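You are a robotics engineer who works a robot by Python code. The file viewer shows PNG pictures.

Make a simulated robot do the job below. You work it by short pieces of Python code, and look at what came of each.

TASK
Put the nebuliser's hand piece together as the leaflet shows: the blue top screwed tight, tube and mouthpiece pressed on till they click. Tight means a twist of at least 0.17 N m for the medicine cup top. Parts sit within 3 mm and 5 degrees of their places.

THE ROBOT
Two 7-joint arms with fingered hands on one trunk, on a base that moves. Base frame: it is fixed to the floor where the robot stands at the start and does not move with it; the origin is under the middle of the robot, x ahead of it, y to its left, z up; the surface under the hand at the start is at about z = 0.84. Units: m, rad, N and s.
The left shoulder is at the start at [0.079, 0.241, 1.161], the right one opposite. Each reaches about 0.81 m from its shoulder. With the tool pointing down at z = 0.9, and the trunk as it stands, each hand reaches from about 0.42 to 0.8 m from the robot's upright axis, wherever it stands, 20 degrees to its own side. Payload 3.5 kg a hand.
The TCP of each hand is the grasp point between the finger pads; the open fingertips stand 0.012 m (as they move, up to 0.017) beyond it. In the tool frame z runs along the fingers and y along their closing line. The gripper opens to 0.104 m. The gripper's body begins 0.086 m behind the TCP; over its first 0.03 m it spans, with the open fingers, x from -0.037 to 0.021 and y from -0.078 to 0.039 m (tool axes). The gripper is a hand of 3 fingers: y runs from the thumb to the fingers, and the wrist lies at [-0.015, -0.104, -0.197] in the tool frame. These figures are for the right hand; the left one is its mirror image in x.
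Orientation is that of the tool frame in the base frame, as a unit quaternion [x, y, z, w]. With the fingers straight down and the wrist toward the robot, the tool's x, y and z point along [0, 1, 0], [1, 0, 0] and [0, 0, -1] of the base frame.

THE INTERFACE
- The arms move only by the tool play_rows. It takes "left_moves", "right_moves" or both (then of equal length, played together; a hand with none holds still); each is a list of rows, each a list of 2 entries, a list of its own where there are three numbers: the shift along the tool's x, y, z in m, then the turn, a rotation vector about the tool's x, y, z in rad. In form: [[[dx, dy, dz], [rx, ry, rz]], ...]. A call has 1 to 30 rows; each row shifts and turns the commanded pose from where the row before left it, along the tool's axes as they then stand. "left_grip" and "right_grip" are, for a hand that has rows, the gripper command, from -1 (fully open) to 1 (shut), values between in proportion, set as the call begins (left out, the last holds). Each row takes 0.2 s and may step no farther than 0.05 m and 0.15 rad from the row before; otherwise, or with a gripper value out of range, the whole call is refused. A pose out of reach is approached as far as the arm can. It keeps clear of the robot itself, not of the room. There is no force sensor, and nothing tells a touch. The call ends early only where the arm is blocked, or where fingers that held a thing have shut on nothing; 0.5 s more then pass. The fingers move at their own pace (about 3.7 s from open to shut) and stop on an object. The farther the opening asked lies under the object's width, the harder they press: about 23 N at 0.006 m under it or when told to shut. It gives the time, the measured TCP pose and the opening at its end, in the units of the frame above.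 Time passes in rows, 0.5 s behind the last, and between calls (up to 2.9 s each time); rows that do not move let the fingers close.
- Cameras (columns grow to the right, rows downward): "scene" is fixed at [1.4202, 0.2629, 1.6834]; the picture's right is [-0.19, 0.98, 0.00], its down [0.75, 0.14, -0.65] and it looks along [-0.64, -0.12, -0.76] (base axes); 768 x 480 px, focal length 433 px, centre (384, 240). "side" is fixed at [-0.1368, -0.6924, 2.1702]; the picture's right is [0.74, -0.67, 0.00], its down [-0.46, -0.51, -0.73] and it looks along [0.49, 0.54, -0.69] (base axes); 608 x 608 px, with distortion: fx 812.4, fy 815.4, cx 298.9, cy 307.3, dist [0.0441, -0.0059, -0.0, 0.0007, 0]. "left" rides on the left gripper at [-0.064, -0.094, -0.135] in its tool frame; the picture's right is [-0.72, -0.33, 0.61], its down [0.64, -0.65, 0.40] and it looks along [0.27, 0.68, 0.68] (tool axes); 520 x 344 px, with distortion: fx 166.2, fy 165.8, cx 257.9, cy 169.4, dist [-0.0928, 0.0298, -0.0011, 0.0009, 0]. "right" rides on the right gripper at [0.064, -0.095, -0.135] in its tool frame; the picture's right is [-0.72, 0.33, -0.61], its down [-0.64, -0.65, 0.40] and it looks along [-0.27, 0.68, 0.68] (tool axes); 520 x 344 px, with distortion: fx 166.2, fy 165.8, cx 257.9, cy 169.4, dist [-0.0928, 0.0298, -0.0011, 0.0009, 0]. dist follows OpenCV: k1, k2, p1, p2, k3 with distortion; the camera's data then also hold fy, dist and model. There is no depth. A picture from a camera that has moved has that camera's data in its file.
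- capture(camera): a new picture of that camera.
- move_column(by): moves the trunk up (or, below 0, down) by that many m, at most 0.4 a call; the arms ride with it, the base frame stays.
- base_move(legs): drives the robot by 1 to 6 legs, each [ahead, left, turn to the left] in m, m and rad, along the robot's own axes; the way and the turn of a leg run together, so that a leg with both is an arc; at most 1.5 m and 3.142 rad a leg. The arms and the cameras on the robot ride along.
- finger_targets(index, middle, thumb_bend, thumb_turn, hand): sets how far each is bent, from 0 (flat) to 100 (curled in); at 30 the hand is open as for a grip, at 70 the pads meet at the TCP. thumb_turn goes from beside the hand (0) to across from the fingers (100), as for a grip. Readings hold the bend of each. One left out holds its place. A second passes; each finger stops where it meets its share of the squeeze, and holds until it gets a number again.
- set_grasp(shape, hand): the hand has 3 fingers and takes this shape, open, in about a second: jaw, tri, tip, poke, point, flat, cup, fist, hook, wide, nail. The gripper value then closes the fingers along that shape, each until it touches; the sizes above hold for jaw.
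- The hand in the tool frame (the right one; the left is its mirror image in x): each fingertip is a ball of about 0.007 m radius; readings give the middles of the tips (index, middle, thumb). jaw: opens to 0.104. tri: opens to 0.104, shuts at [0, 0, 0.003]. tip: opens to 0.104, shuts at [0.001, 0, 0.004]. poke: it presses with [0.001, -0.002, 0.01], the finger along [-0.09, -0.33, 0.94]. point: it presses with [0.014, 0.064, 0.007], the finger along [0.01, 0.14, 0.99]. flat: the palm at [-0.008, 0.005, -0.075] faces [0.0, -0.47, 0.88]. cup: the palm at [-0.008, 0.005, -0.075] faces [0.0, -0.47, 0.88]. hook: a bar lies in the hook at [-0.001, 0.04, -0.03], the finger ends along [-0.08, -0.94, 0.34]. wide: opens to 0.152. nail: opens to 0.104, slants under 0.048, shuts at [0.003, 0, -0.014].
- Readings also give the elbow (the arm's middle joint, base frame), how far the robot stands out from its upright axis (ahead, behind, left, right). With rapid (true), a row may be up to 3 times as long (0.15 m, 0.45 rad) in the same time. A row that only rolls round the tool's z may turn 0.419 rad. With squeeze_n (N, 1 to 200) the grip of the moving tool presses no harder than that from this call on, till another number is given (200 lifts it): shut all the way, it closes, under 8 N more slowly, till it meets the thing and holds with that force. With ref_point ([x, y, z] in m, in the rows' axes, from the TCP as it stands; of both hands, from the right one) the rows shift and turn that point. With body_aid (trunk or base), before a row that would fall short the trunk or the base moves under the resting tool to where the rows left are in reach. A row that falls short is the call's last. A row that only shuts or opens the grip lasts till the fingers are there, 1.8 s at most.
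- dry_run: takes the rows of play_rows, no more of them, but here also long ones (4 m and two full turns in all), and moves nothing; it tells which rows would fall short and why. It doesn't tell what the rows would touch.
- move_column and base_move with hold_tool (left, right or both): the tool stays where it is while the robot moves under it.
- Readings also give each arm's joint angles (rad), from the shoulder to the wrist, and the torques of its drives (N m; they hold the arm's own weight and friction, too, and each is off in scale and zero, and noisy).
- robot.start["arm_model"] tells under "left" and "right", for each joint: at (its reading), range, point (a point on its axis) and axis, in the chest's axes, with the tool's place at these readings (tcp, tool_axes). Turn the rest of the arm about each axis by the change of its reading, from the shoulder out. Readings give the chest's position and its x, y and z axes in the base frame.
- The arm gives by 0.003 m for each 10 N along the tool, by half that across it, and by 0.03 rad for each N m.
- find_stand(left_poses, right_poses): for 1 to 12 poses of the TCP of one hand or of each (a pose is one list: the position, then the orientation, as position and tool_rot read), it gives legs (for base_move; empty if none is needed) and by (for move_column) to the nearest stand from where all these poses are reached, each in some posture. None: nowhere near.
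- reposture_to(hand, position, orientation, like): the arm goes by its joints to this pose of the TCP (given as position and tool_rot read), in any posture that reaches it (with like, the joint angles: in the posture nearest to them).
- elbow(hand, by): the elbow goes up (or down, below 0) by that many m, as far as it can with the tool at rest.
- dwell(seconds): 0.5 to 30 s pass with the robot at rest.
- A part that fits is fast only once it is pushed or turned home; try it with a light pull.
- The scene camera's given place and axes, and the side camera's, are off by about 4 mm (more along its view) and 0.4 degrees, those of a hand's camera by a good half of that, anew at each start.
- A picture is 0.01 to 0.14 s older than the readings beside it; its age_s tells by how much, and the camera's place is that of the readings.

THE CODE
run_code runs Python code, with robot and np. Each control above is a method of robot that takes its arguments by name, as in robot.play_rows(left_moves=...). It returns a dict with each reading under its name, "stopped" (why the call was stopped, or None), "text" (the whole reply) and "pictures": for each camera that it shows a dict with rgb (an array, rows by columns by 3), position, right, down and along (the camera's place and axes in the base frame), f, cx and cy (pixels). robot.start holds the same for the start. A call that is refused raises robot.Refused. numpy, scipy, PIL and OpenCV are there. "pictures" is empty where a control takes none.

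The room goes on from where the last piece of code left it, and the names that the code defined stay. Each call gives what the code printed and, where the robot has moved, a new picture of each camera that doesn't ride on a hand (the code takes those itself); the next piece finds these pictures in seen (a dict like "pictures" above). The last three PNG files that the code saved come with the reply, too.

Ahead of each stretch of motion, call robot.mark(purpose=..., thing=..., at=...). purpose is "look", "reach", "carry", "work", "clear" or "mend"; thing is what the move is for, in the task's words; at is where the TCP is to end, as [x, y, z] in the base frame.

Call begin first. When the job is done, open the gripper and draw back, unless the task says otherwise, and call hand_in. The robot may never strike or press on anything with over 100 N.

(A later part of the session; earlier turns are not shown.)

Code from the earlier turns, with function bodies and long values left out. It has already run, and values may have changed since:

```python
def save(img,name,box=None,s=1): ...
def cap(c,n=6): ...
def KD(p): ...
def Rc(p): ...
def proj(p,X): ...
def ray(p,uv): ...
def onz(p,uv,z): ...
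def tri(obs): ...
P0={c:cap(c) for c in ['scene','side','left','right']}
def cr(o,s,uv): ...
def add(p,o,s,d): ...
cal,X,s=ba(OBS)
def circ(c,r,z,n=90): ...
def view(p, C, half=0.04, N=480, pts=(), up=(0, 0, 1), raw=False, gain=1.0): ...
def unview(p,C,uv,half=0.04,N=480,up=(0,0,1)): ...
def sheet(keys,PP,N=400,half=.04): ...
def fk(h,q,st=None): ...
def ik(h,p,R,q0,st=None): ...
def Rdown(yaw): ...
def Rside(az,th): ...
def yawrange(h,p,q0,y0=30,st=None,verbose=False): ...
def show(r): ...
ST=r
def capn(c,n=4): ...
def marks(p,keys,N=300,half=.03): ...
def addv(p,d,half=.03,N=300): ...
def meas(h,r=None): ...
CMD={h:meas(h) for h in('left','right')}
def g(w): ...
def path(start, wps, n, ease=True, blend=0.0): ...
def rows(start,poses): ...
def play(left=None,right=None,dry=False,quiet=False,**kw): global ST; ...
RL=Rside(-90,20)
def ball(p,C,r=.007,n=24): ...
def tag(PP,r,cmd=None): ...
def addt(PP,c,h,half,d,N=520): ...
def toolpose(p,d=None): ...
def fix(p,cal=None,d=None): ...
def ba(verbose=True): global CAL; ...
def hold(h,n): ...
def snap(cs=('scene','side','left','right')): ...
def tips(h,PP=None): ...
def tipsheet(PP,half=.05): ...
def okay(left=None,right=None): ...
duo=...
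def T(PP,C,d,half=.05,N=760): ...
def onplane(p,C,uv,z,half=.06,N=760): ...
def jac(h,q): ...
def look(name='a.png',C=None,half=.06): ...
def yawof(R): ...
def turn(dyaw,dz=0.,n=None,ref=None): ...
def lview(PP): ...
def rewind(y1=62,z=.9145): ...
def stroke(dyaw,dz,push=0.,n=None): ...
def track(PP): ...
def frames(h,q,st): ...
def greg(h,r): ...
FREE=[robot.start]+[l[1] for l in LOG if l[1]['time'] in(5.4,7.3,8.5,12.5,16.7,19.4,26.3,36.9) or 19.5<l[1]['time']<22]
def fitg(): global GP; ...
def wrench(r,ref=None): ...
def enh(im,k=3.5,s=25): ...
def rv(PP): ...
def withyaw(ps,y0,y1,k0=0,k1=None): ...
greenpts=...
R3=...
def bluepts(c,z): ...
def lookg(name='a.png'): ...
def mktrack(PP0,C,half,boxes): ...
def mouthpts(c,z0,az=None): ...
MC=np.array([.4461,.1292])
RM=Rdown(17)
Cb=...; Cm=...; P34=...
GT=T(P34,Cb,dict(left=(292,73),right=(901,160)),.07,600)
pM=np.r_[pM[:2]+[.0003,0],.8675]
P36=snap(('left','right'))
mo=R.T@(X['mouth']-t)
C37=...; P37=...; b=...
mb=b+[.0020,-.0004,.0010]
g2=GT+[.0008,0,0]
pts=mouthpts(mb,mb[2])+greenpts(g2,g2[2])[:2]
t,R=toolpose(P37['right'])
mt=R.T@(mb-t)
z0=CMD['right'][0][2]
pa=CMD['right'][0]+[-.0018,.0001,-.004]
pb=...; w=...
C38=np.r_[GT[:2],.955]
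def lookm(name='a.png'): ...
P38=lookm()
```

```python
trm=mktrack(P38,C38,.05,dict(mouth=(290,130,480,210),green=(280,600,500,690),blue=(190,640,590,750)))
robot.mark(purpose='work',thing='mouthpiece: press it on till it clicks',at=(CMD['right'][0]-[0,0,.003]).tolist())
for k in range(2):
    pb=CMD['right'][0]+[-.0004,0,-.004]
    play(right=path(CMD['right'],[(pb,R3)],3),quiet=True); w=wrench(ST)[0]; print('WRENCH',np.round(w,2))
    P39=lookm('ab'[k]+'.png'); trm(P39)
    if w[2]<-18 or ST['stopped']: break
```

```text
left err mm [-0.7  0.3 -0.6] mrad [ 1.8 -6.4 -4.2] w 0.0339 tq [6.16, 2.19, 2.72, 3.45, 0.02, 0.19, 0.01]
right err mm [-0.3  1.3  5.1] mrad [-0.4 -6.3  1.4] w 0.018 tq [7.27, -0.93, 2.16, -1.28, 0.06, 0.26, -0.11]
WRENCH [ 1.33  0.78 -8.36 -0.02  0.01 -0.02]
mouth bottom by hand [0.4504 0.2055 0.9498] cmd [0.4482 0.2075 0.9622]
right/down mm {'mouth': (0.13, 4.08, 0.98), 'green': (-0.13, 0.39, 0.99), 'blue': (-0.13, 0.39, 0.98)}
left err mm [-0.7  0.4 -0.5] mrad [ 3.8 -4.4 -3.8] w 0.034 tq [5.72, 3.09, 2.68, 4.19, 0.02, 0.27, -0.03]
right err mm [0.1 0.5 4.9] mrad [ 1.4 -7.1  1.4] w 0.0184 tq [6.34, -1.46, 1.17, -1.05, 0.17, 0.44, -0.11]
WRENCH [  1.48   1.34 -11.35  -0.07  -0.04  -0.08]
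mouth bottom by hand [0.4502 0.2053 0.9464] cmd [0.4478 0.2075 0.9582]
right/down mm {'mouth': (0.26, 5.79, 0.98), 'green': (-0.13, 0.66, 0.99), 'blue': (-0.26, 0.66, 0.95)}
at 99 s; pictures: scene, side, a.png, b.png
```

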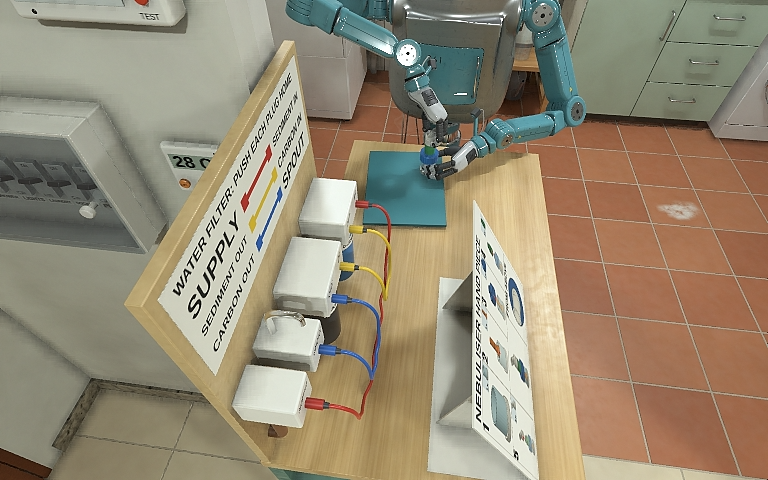

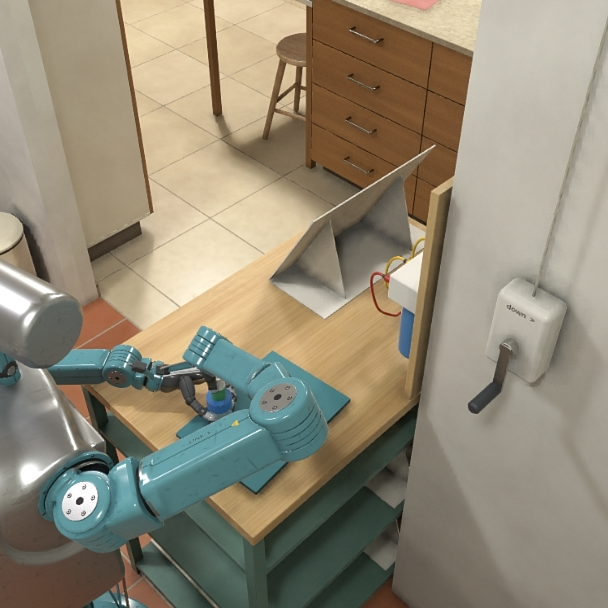

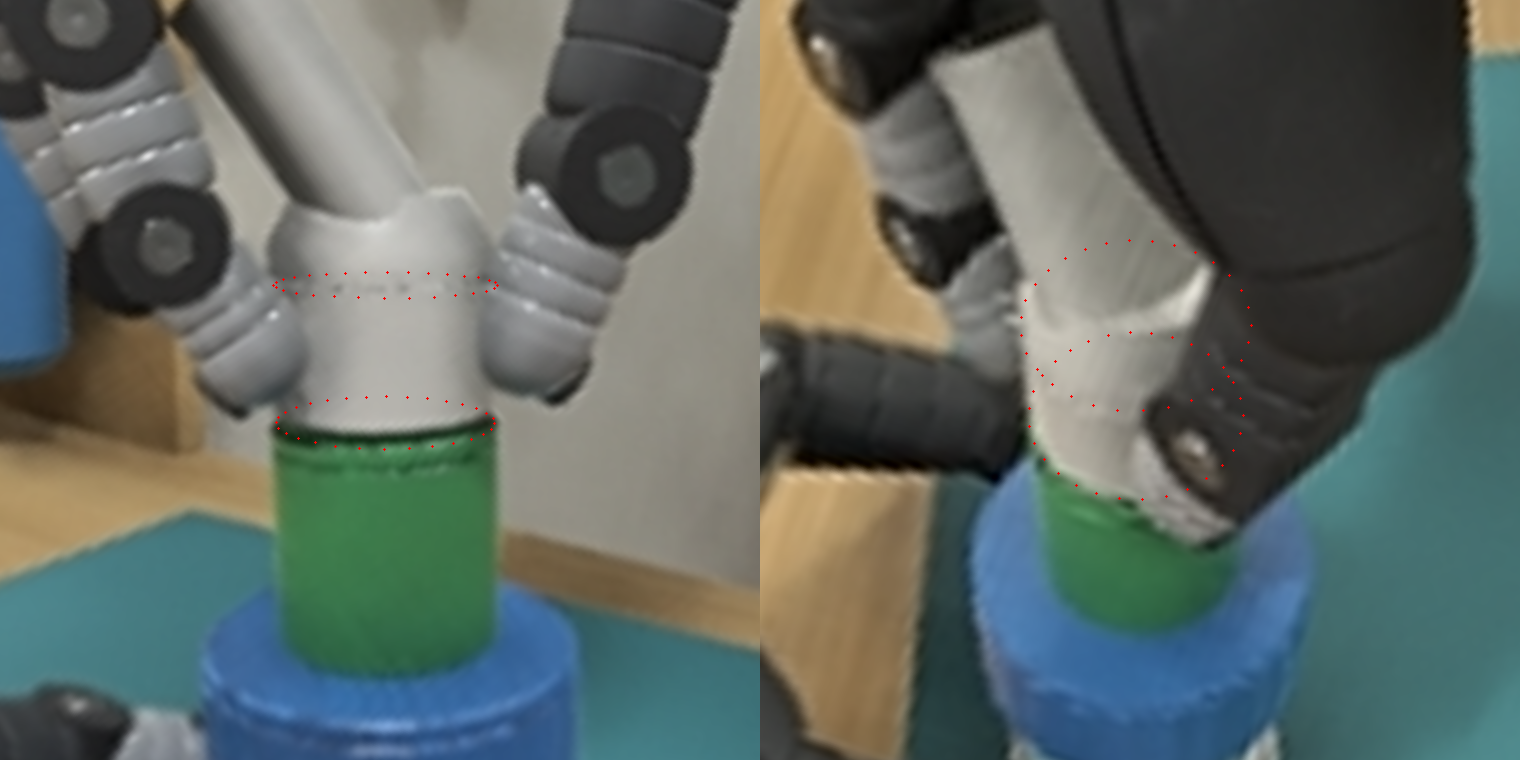

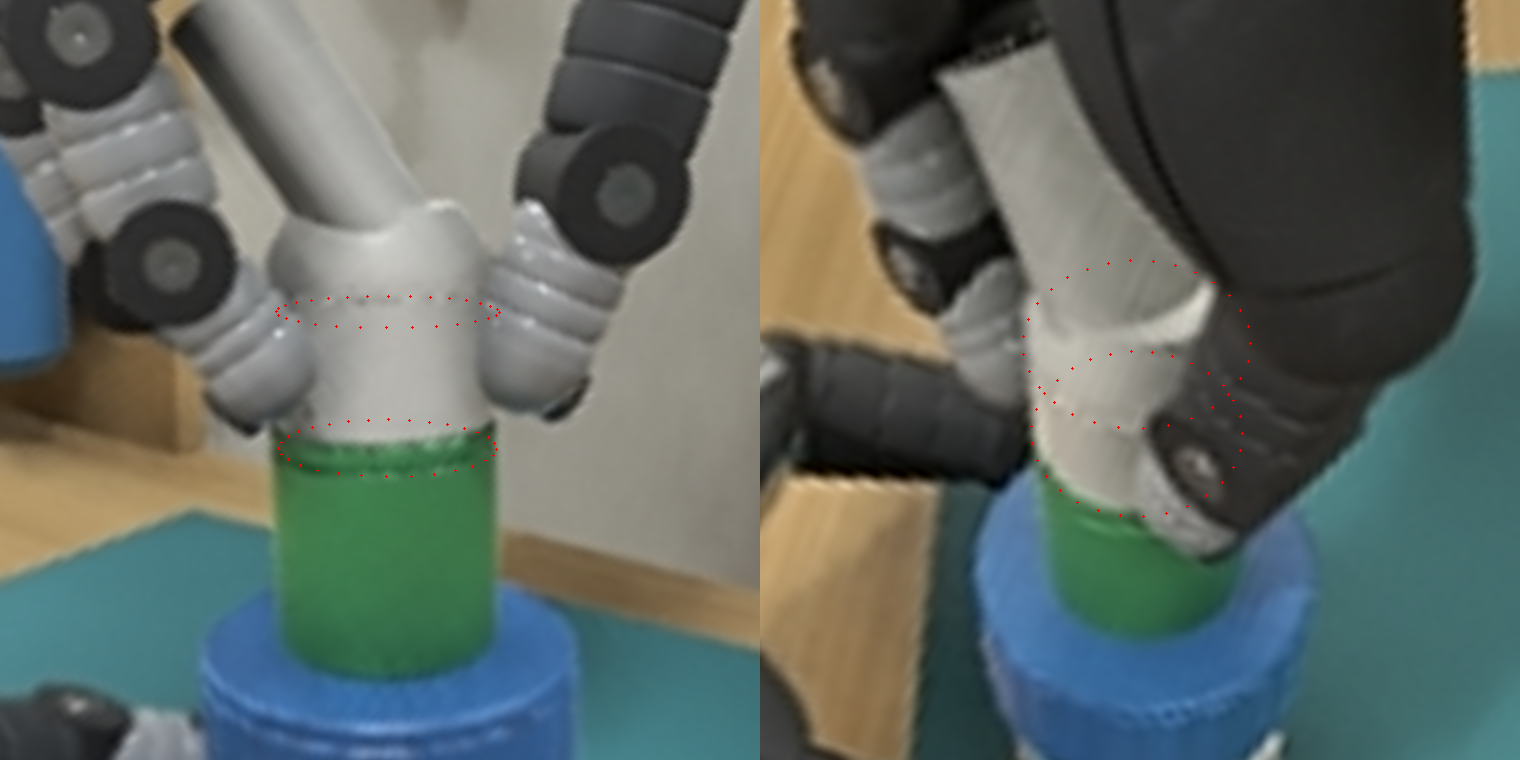

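```python
pb=CMD['right'][0]+[-.0003,-.0002,-.0055]
play(right=path(CMD['right'],[(pb,R3)],4),quiet=True); w=wrench(ST)[0]; print('WRENCH',np.round(w,2))
P40=lookm('a.png'); trm(P40)
pu=pb+[.0008,0,(5.5-w[2])/1.68/1000]
robot.mark(purpose='work',thing='mouthpiece: light pull to check the click',at=pu.tolist())
play(right=path(CMD['right'],[(pu,R3)],5),quiet=True); print('WRENCH',np.round(wrench(ST)[0],2))
P41=lookm('b.png'); trm(P41)
```

```text
left err mm [-1.  -0.2  0. ] mrad [ 4.9 -7.9 -1.4] w 0.034 tq [5.58, 2.08, 2.67, 4.04, 0.04, 0.26, 0.04]
right err mm [ 1.   1.  10.2] mrad [ 3.2 -7.8  1.4] w 0.0187 tq [3.59, -0.81, -2.14, -1.6, 0.26, 0.95, -0.33]
WRENCH [  5.1    0.67 -20.29   0.15   0.15   0.2 ]
mouth bottom by hand [0.4499 0.2055 0.9443] cmd [0.4475 0.2073 0.9527]
right/down mm {'mouth': (1.18, 6.05, 0.98), 'green': (0.26, 0.79, 0.99), 'blue': (0.26, 0.79, 0.95)}
left err mm [-0.5 -0.3  0.1] mrad [ 3.8 -2.8 -1.5] w 0.0345 tq [6.04, 3.45, 3.05, 3.56, -0.15, 0.21, -0.01]
right err mm [ 1.6 -0.4 -1.5] mrad [-2.3 -5.5 -0.5] w 0.0176 tq [10.92, 0.36, 5.92, -1.55, -0.19, -0.53, 0.01]
WRENCH [-0.66 -0.44  2.95  0.11  0.07  0.05]
mouth bottom by hand [0.4509 0.204  0.9514] cmd [0.4483 0.2073 0.9681]
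right/down mm {'mouth': (1.05, 4.74, 0.99), 'green': (0.39, -0.66, 0.99), 'blue': (0.0, -0.79, 0.94)}
at 101 s; pictures: scene, side, a.png, b.png
```

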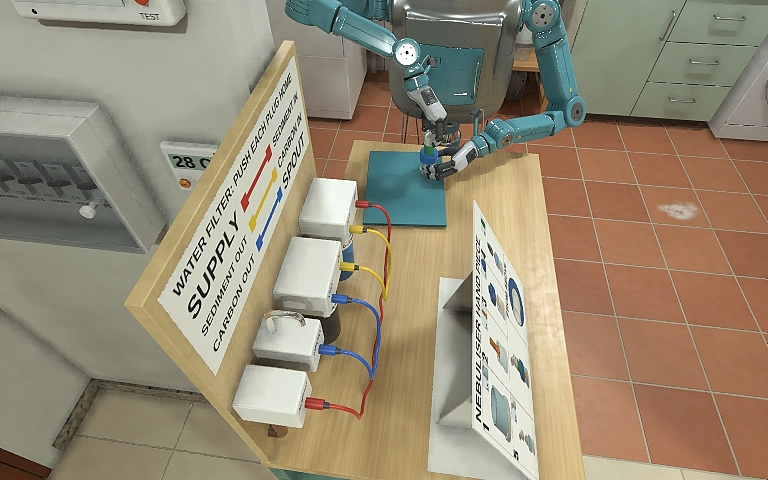

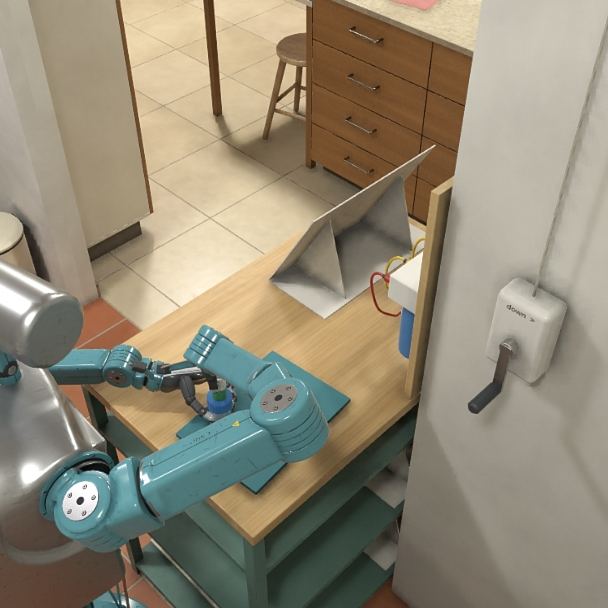

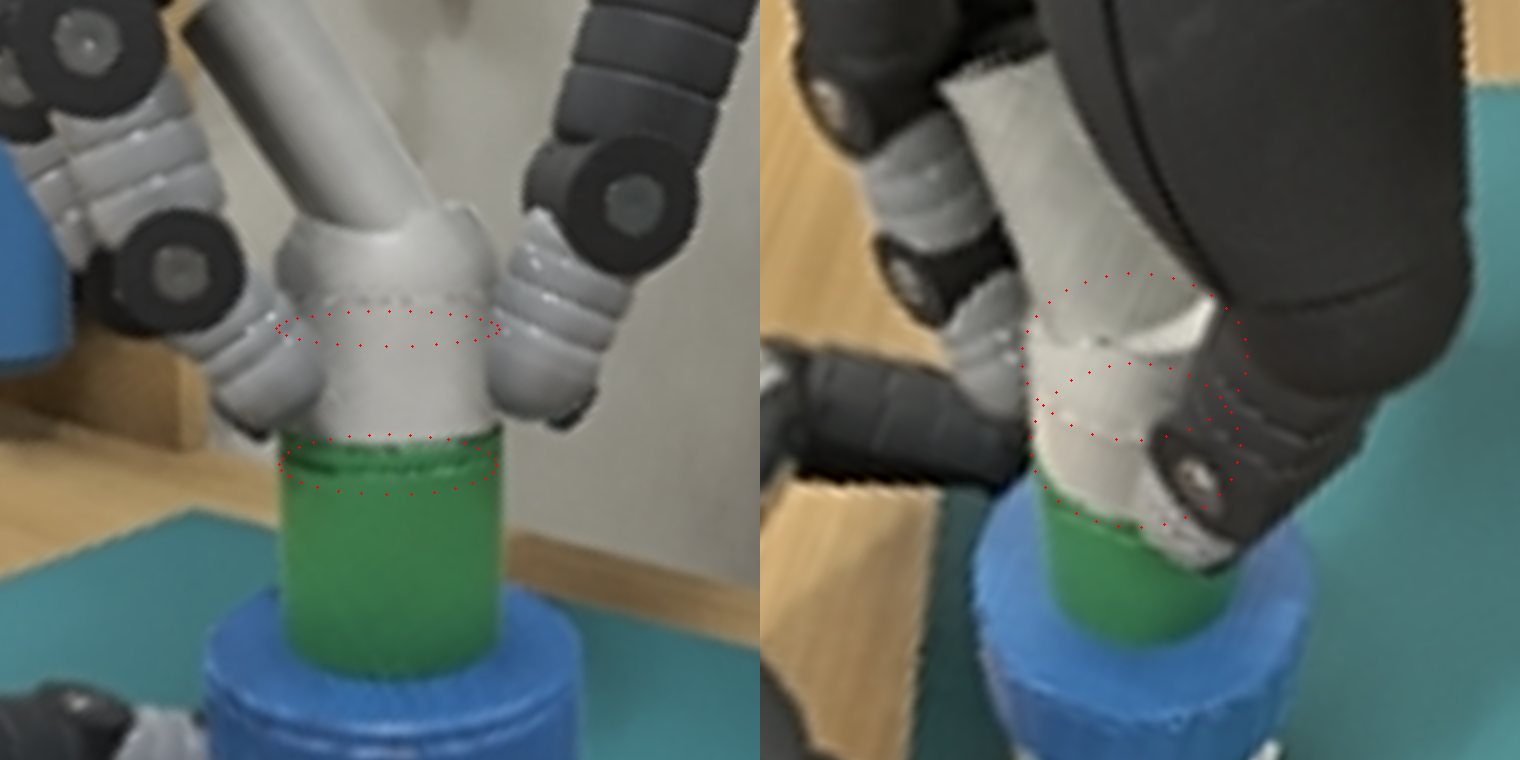

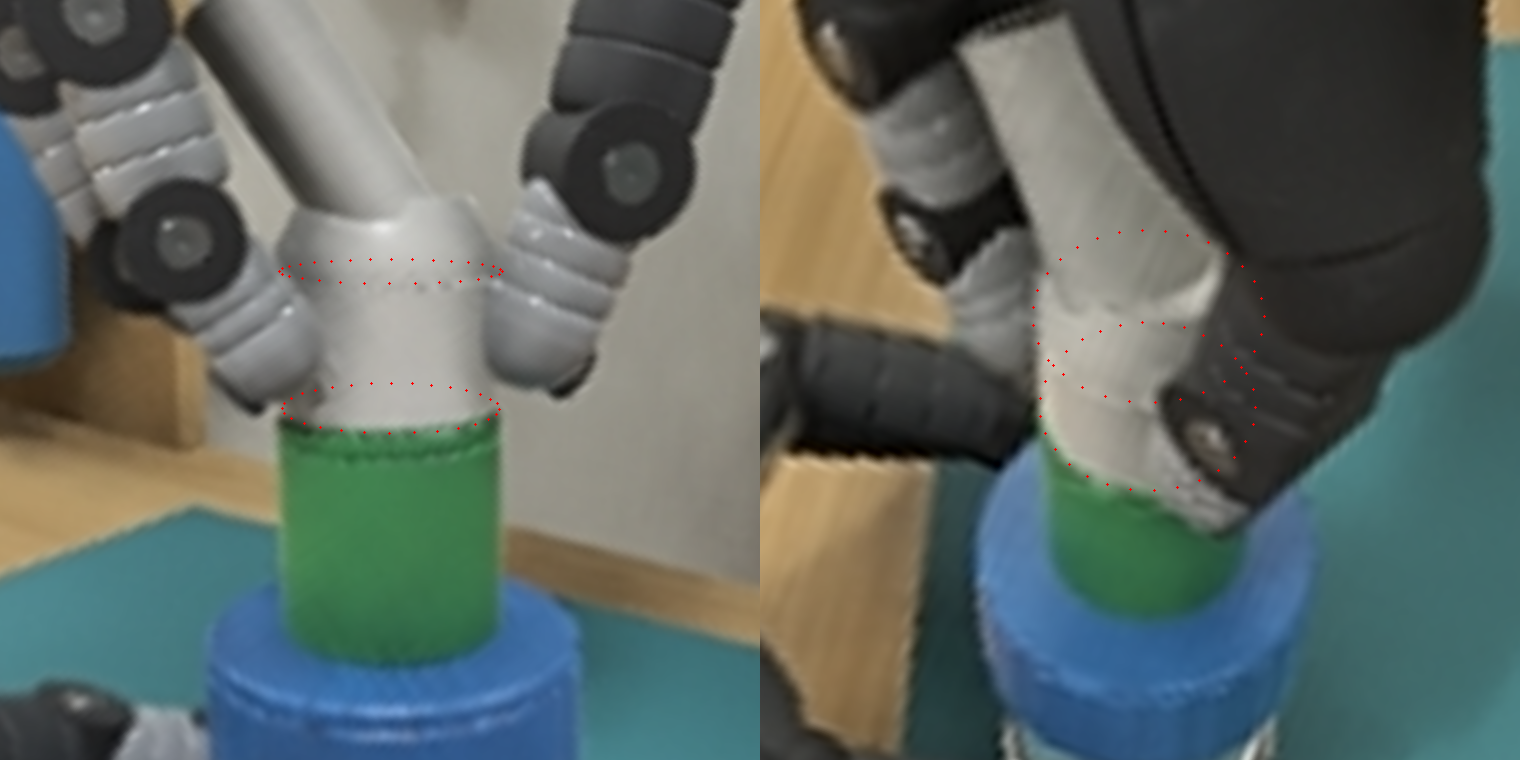

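```python
pu=CMD['right'][0]+[0,0,.0045]
play(right=path(CMD['right'],[(pu,R3)],3),quiet=True); print('WRENCH',np.round(wrench(ST)[0],2))
P42=lookm('b.png'); trm(P42)
```

```text
left err mm [ 1.  -1.5  2.3] mrad [-1.3 -6.3  0.9] w 0.0347 tq [5.08, 4.22, 2.24, 1.73, -0.35, -0.63, -0.18]
right err mm [ 1.6 -0.5 -4.4] mrad [-1.5 -3.7 -0.5] w 0.017 tq [12.84, -0.2, 7.85, -2.18, -0.28, -0.72, 0.06]
WRENCH [-1.05  0.05  8.29 -0.12  0.14 -0.02]
mouth bottom by hand [0.4508 0.2042 0.9547] cmd [0.4483 0.2073 0.9726]
right/down mm {'mouth': (0.66, 3.68, 0.98), 'green': (0.13, -1.71, 0.98), 'blue': (-0.26, -1.97, 0.91)}
at 102 s; pictures: scene, side, b.png
```

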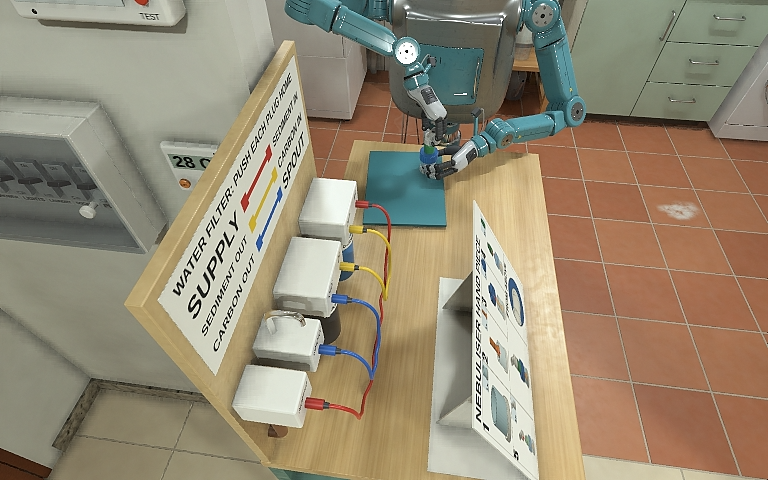

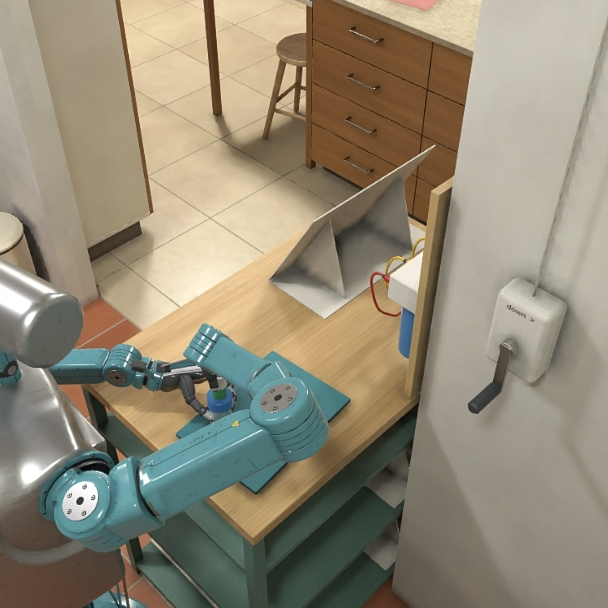

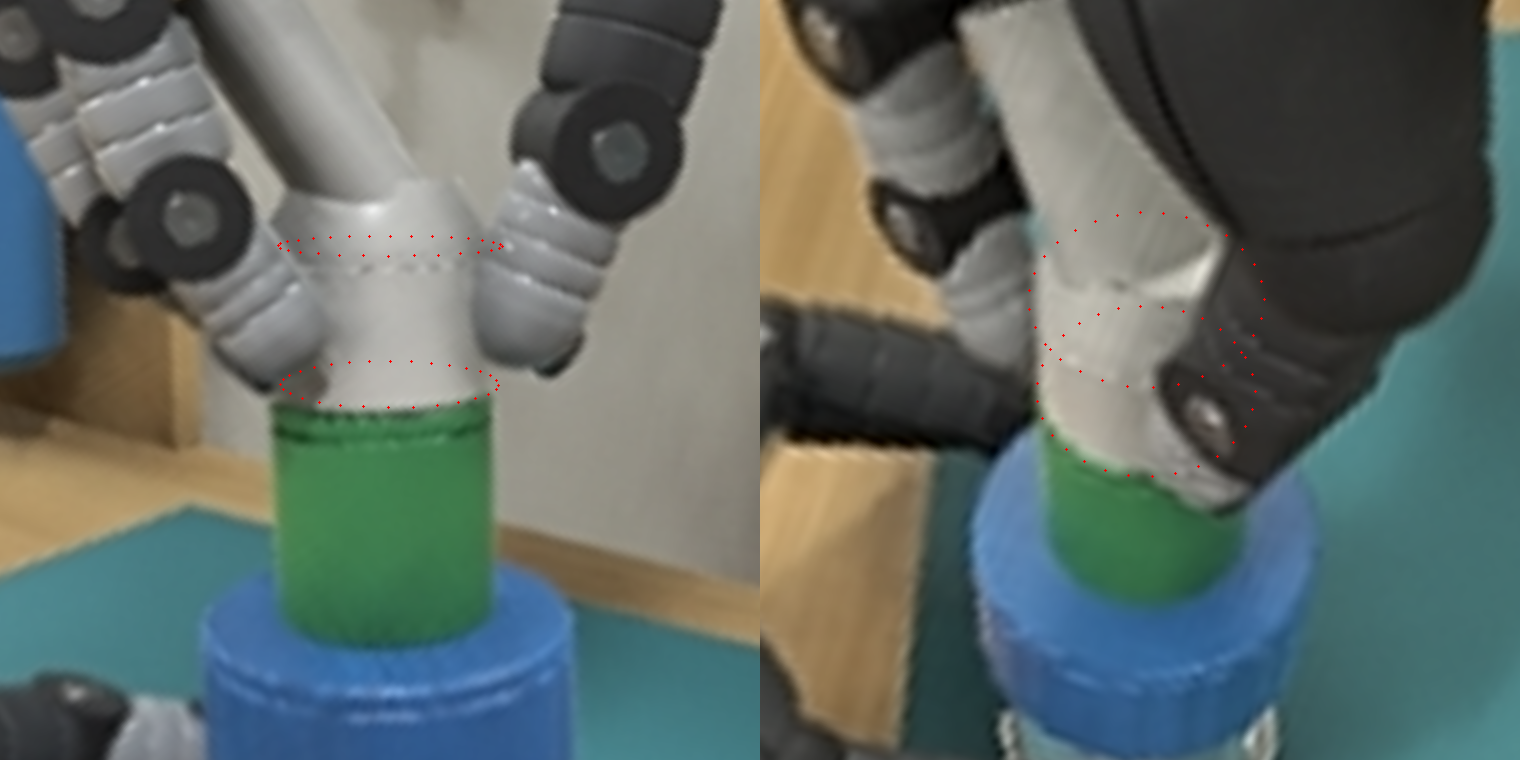

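```python
pd=np.r_[CMD['right'][0][:2]+[-.0003,0],.9618]
robot.mark(purpose='clear',thing='nebuliser hand piece',at=[pd[0],pd[1]-.03,1.09])
play(right=path(CMD['right'],[(pd,R3)],4),quiet=True); print('WRENCH',np.round(wrench(ST)[0],2))
play(left=hold('left',2),left_grip=g(.078),quiet=True); print('WRENCH',np.round(wrench(ST)[0],2))
P43=lookm('c.png')
pl=CMD['left'][0]
Lp=path(CMD['left'],[(pl-.07*RL[:,2],RL),(pl-.12*RL[:,2]+[0,0,.02],RL)],18,blend=.02)
Rp=hold('right',10)+path(CMD['right'],[(pd+[0,0,.085],R3),(np.r_[pd[0],pd[1]-.03,1.09],R3)],8,blend=.015)
if ST['left_grip_width']>.06 and okay(Lp,Rp):
    play(Lp,Rp,right_grip=g(.09))
P44=snap(); Cf=np.array([.450,.204,.925])
ax=np.array([.450,.204]); pts=[np.c_[np.tile(ax,(12,1)),np.linspace(.85,.98,12)]]
save(duo(P44,Cf,pts,.095,800),'a.png'); save(duo(P44,Cf,pts,.095,800,cs=('scene','side')),'b.png')
```

```text
left err mm [-0.7 -0.1  0.4] mrad [ 3.8 -4.4 -3.8] w 0.0341 tq [6.34, 2.89, 2.37, 3.39, -0.03, 0.19, -0.04]
right err mm [0.6 2.6 3.3] mrad [ 1.4 -7.1  3.2] w 0.0179 tq [8.95, -0.32, 2.91, -1.72, 0.04, 0.25, -0.14]
WRENCH [ 1.16 -1.08 -4.33  0.    0.14  0.07]
left err mm [ 0.5  0.3 -0.7] mrad [ 0.6  0.3 -2. ] w 0.0798 tq [7.43, 1.77, 3.35, 4.8, -0.04, 0.88, -0.01]
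right err mm [0.2 2.1 2.3] mrad [ 0.3 -4.5  1.4] w 0.0179 tq [9.06, -0.28, 3.48, -1.49, -0.03, 0.15, -0.11]
WRENCH [ 0.54 -0.78 -3.32 -0.    0.05  0.02]
mouth bottom by hand [0.4505 0.2057 0.9482] cmd [0.448  0.2073 0.9618]
t 109.7 stopped None
left [0.4517, 0.3153, 0.9395] [0.581, 0.58, -0.404, 0.404] w 0.0797 [40.0, 40.0, 39.0, 99.0] 
  tips [[-0.006, 0.0453, 0.0044], [0.0106, 0.0452, 0.004], [0.0003, -0.0477, 0.0035]] 
  q [0.476, 1.021, -0.73, 2.183, 0.969, -0.309, 1.326] tq [6.75, 5.43, 4.78, 3.11, 0.01, 0.9, -0.05]
right [0.4497, 0.1777, 1.0887] [0.382, 0.924, 0.0, 0.001] w 0.0917 [36.0, 35.0, 34.0, 98.0] 
  tips [[0.0064, 0.0526, 0.0037], [-0.0115, 0.0516, 0.0041], [-0.0002, -0.053, 0.0035]] 
  q [2.36, 0.613, -1.841, 2.051, -1.484, 0.915, -2.429] tq [9.81, -0.45, 4.84, -2.85, 0.02, -0.26, -0.11]
base [-0.0005, 0.218, -0.003] chest [0.0593, 0.2193, 1.1632]
left err mm [ 0.1 -0.3  0.2] mrad [ 5.7 -0.8 -1.2] 
right err mm [ 1.7  0.4 -1.3] mrad [-0.8 -1.8  1.4]
at 110 s; pictures: scene, side, c.png, a.png, b.png
```

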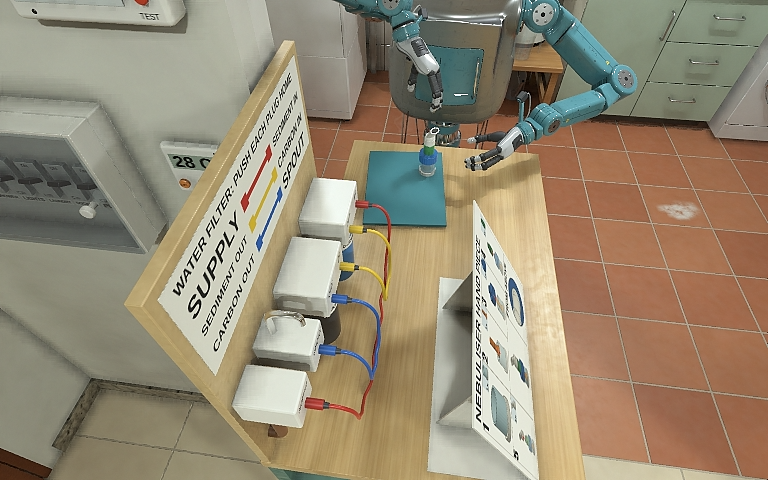

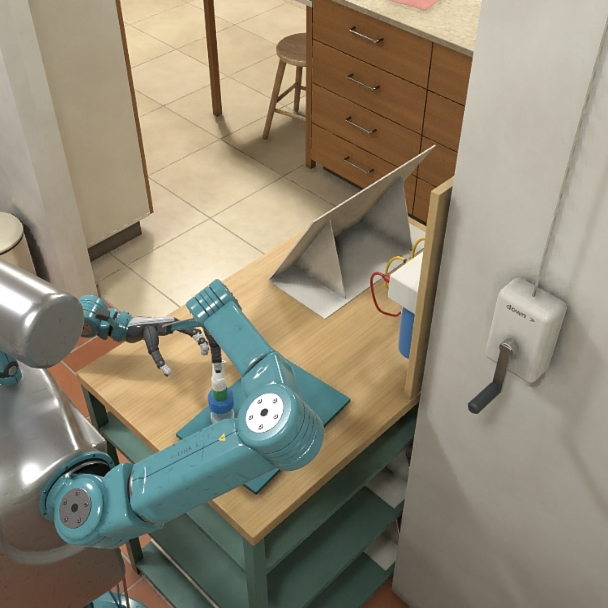

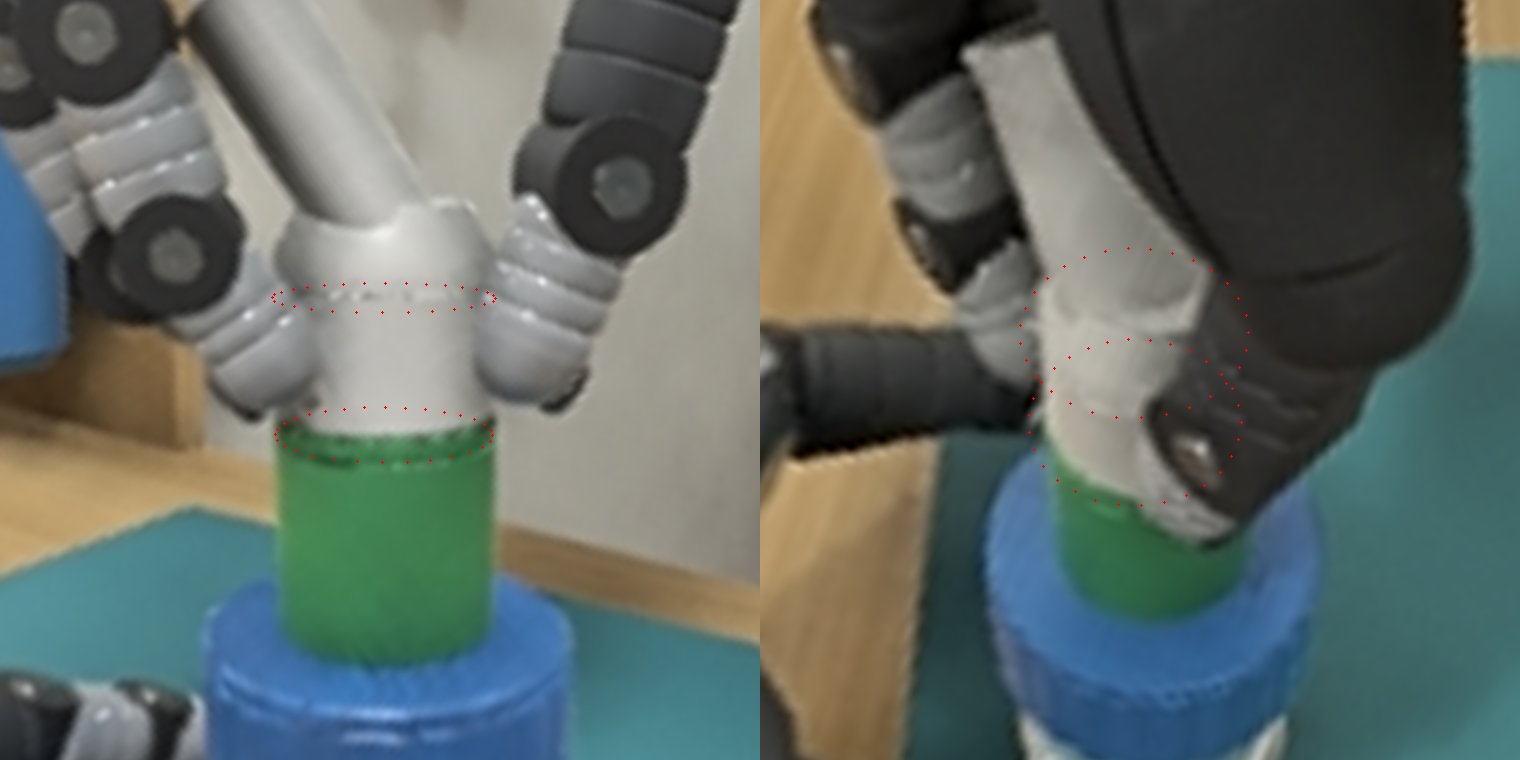

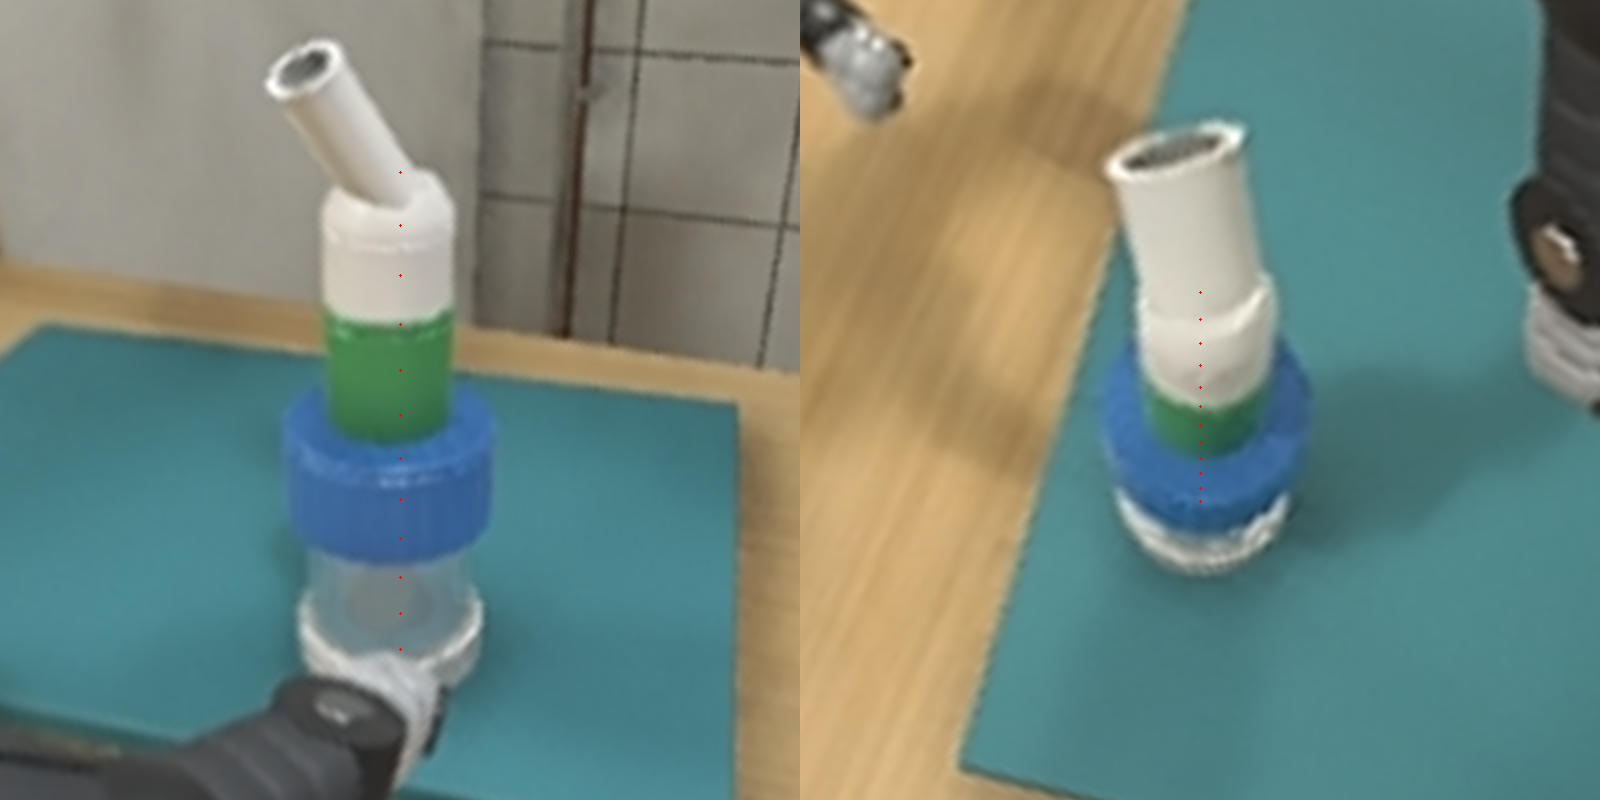

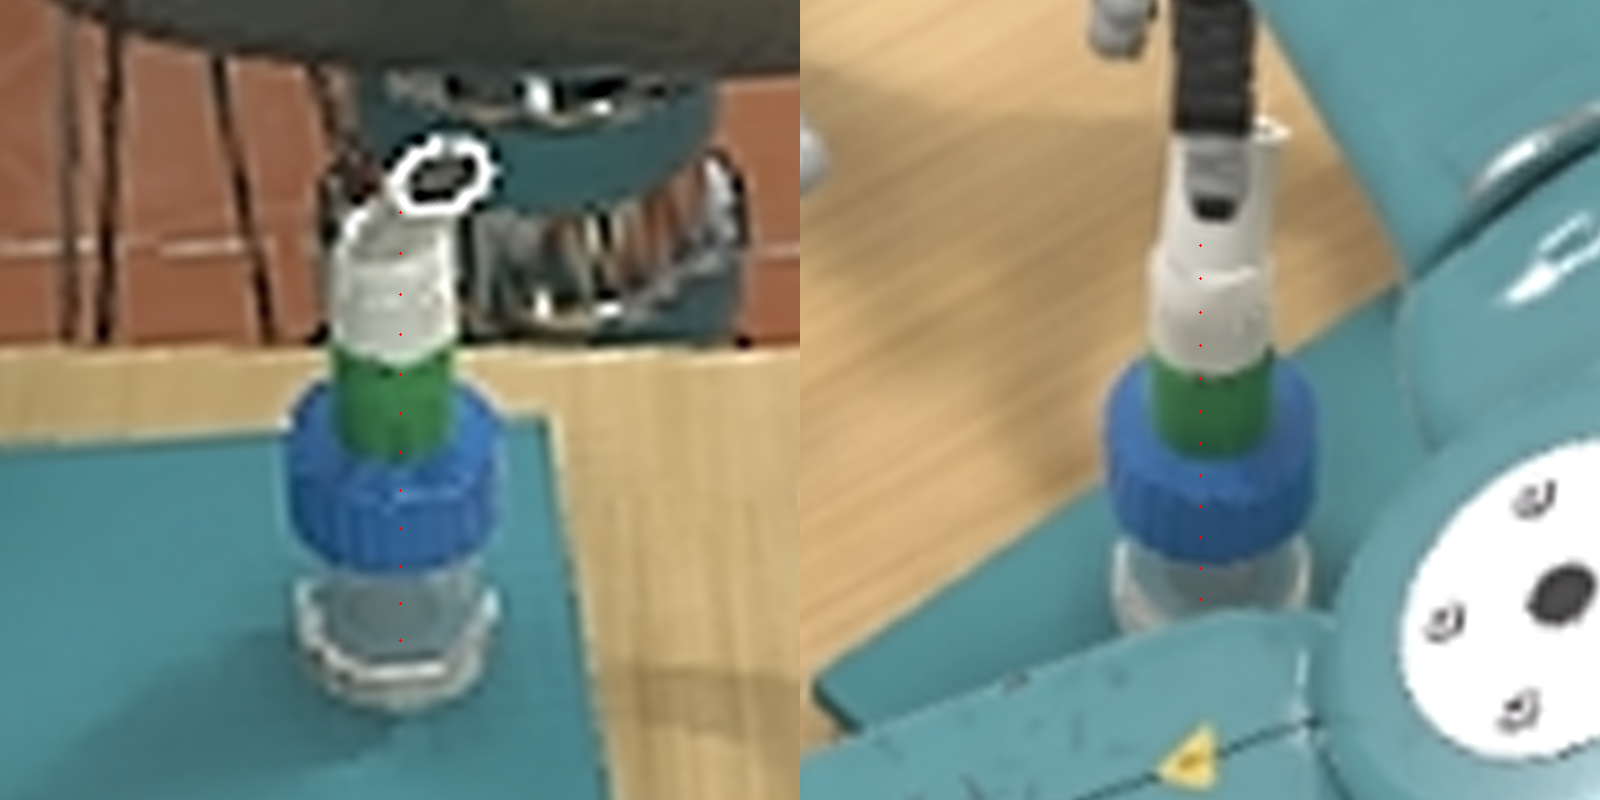

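```python
ax=np.array([.4531,.2030])
pts=[circ(ax,.024,.862,36),circ(ax,.0253,.8935,36),circ(ax,.0253,.917,36),circ(ax,.0143,.9205,20),circ(ax,.0143,.9495,20)]
save(duo(P44,Cf,pts,.085,850,cs=('left','scene')),'a.png')
d=np.abs(P44['scene']['rgb'].astype(int)-P0['scene']['rgb'].astype(int)).max(axis=2)
save(np.clip(d*3,0,255).astype(np.uint8),'b.png',s=1.6)
```

```text
at 110 s; pictures: a.png, b.png
```

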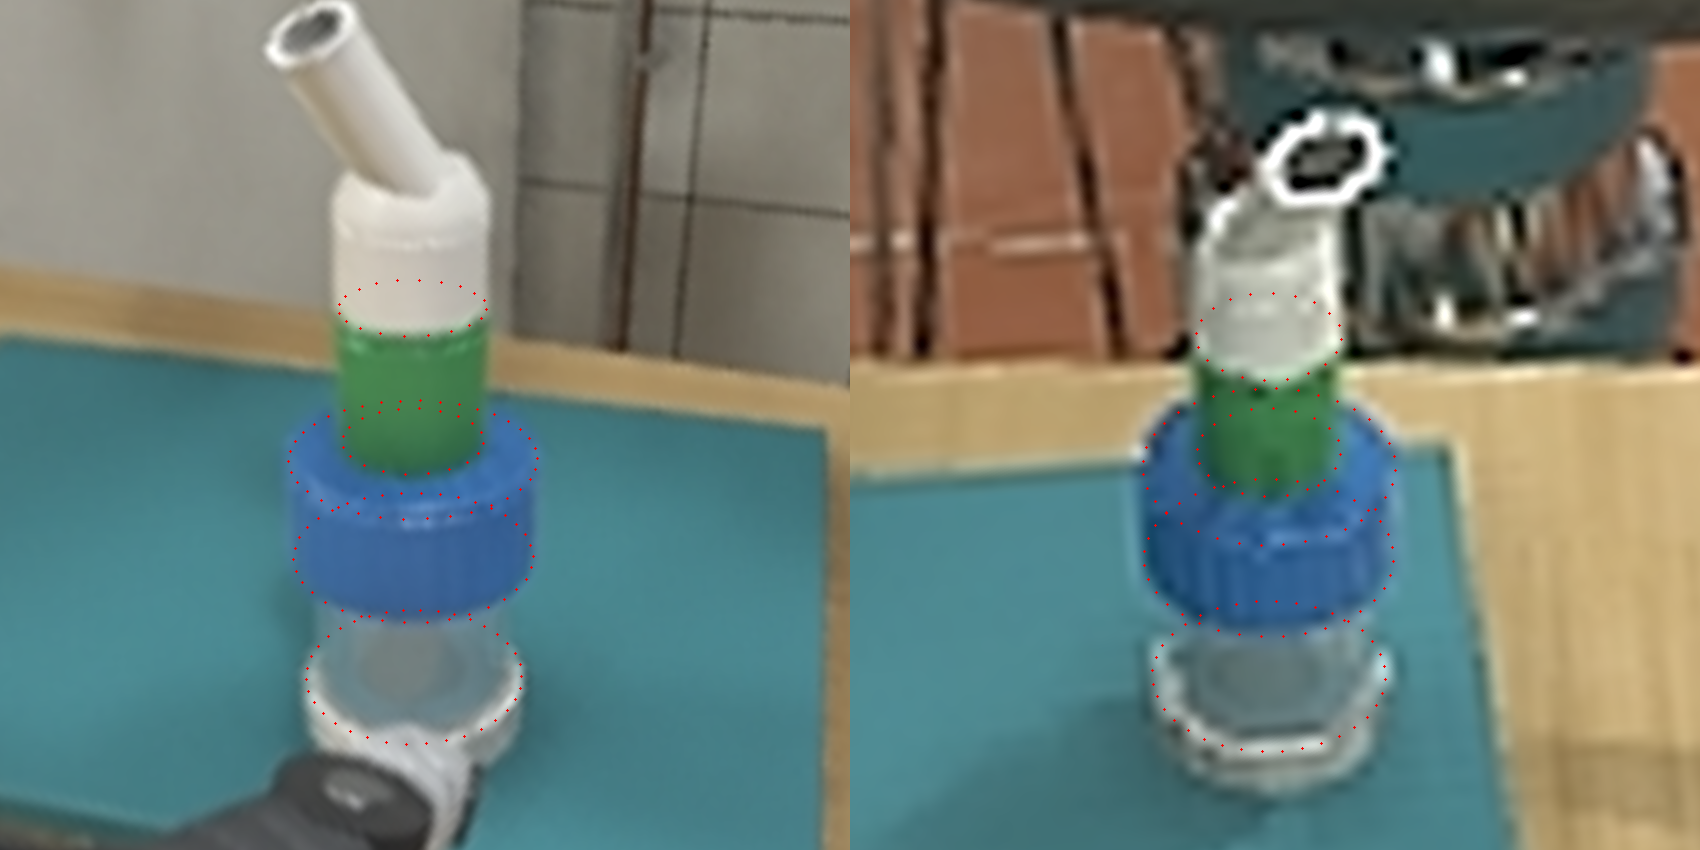

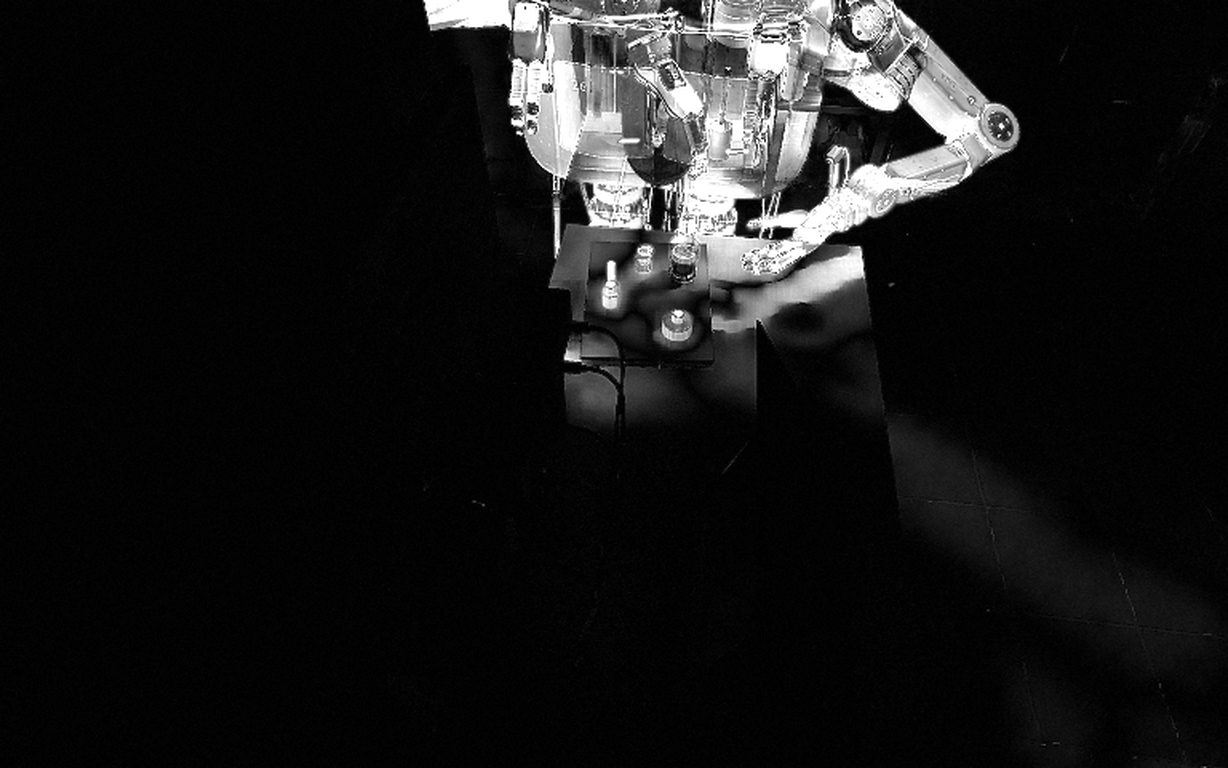

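Request:
hand_in()

```text
Handed in.
```

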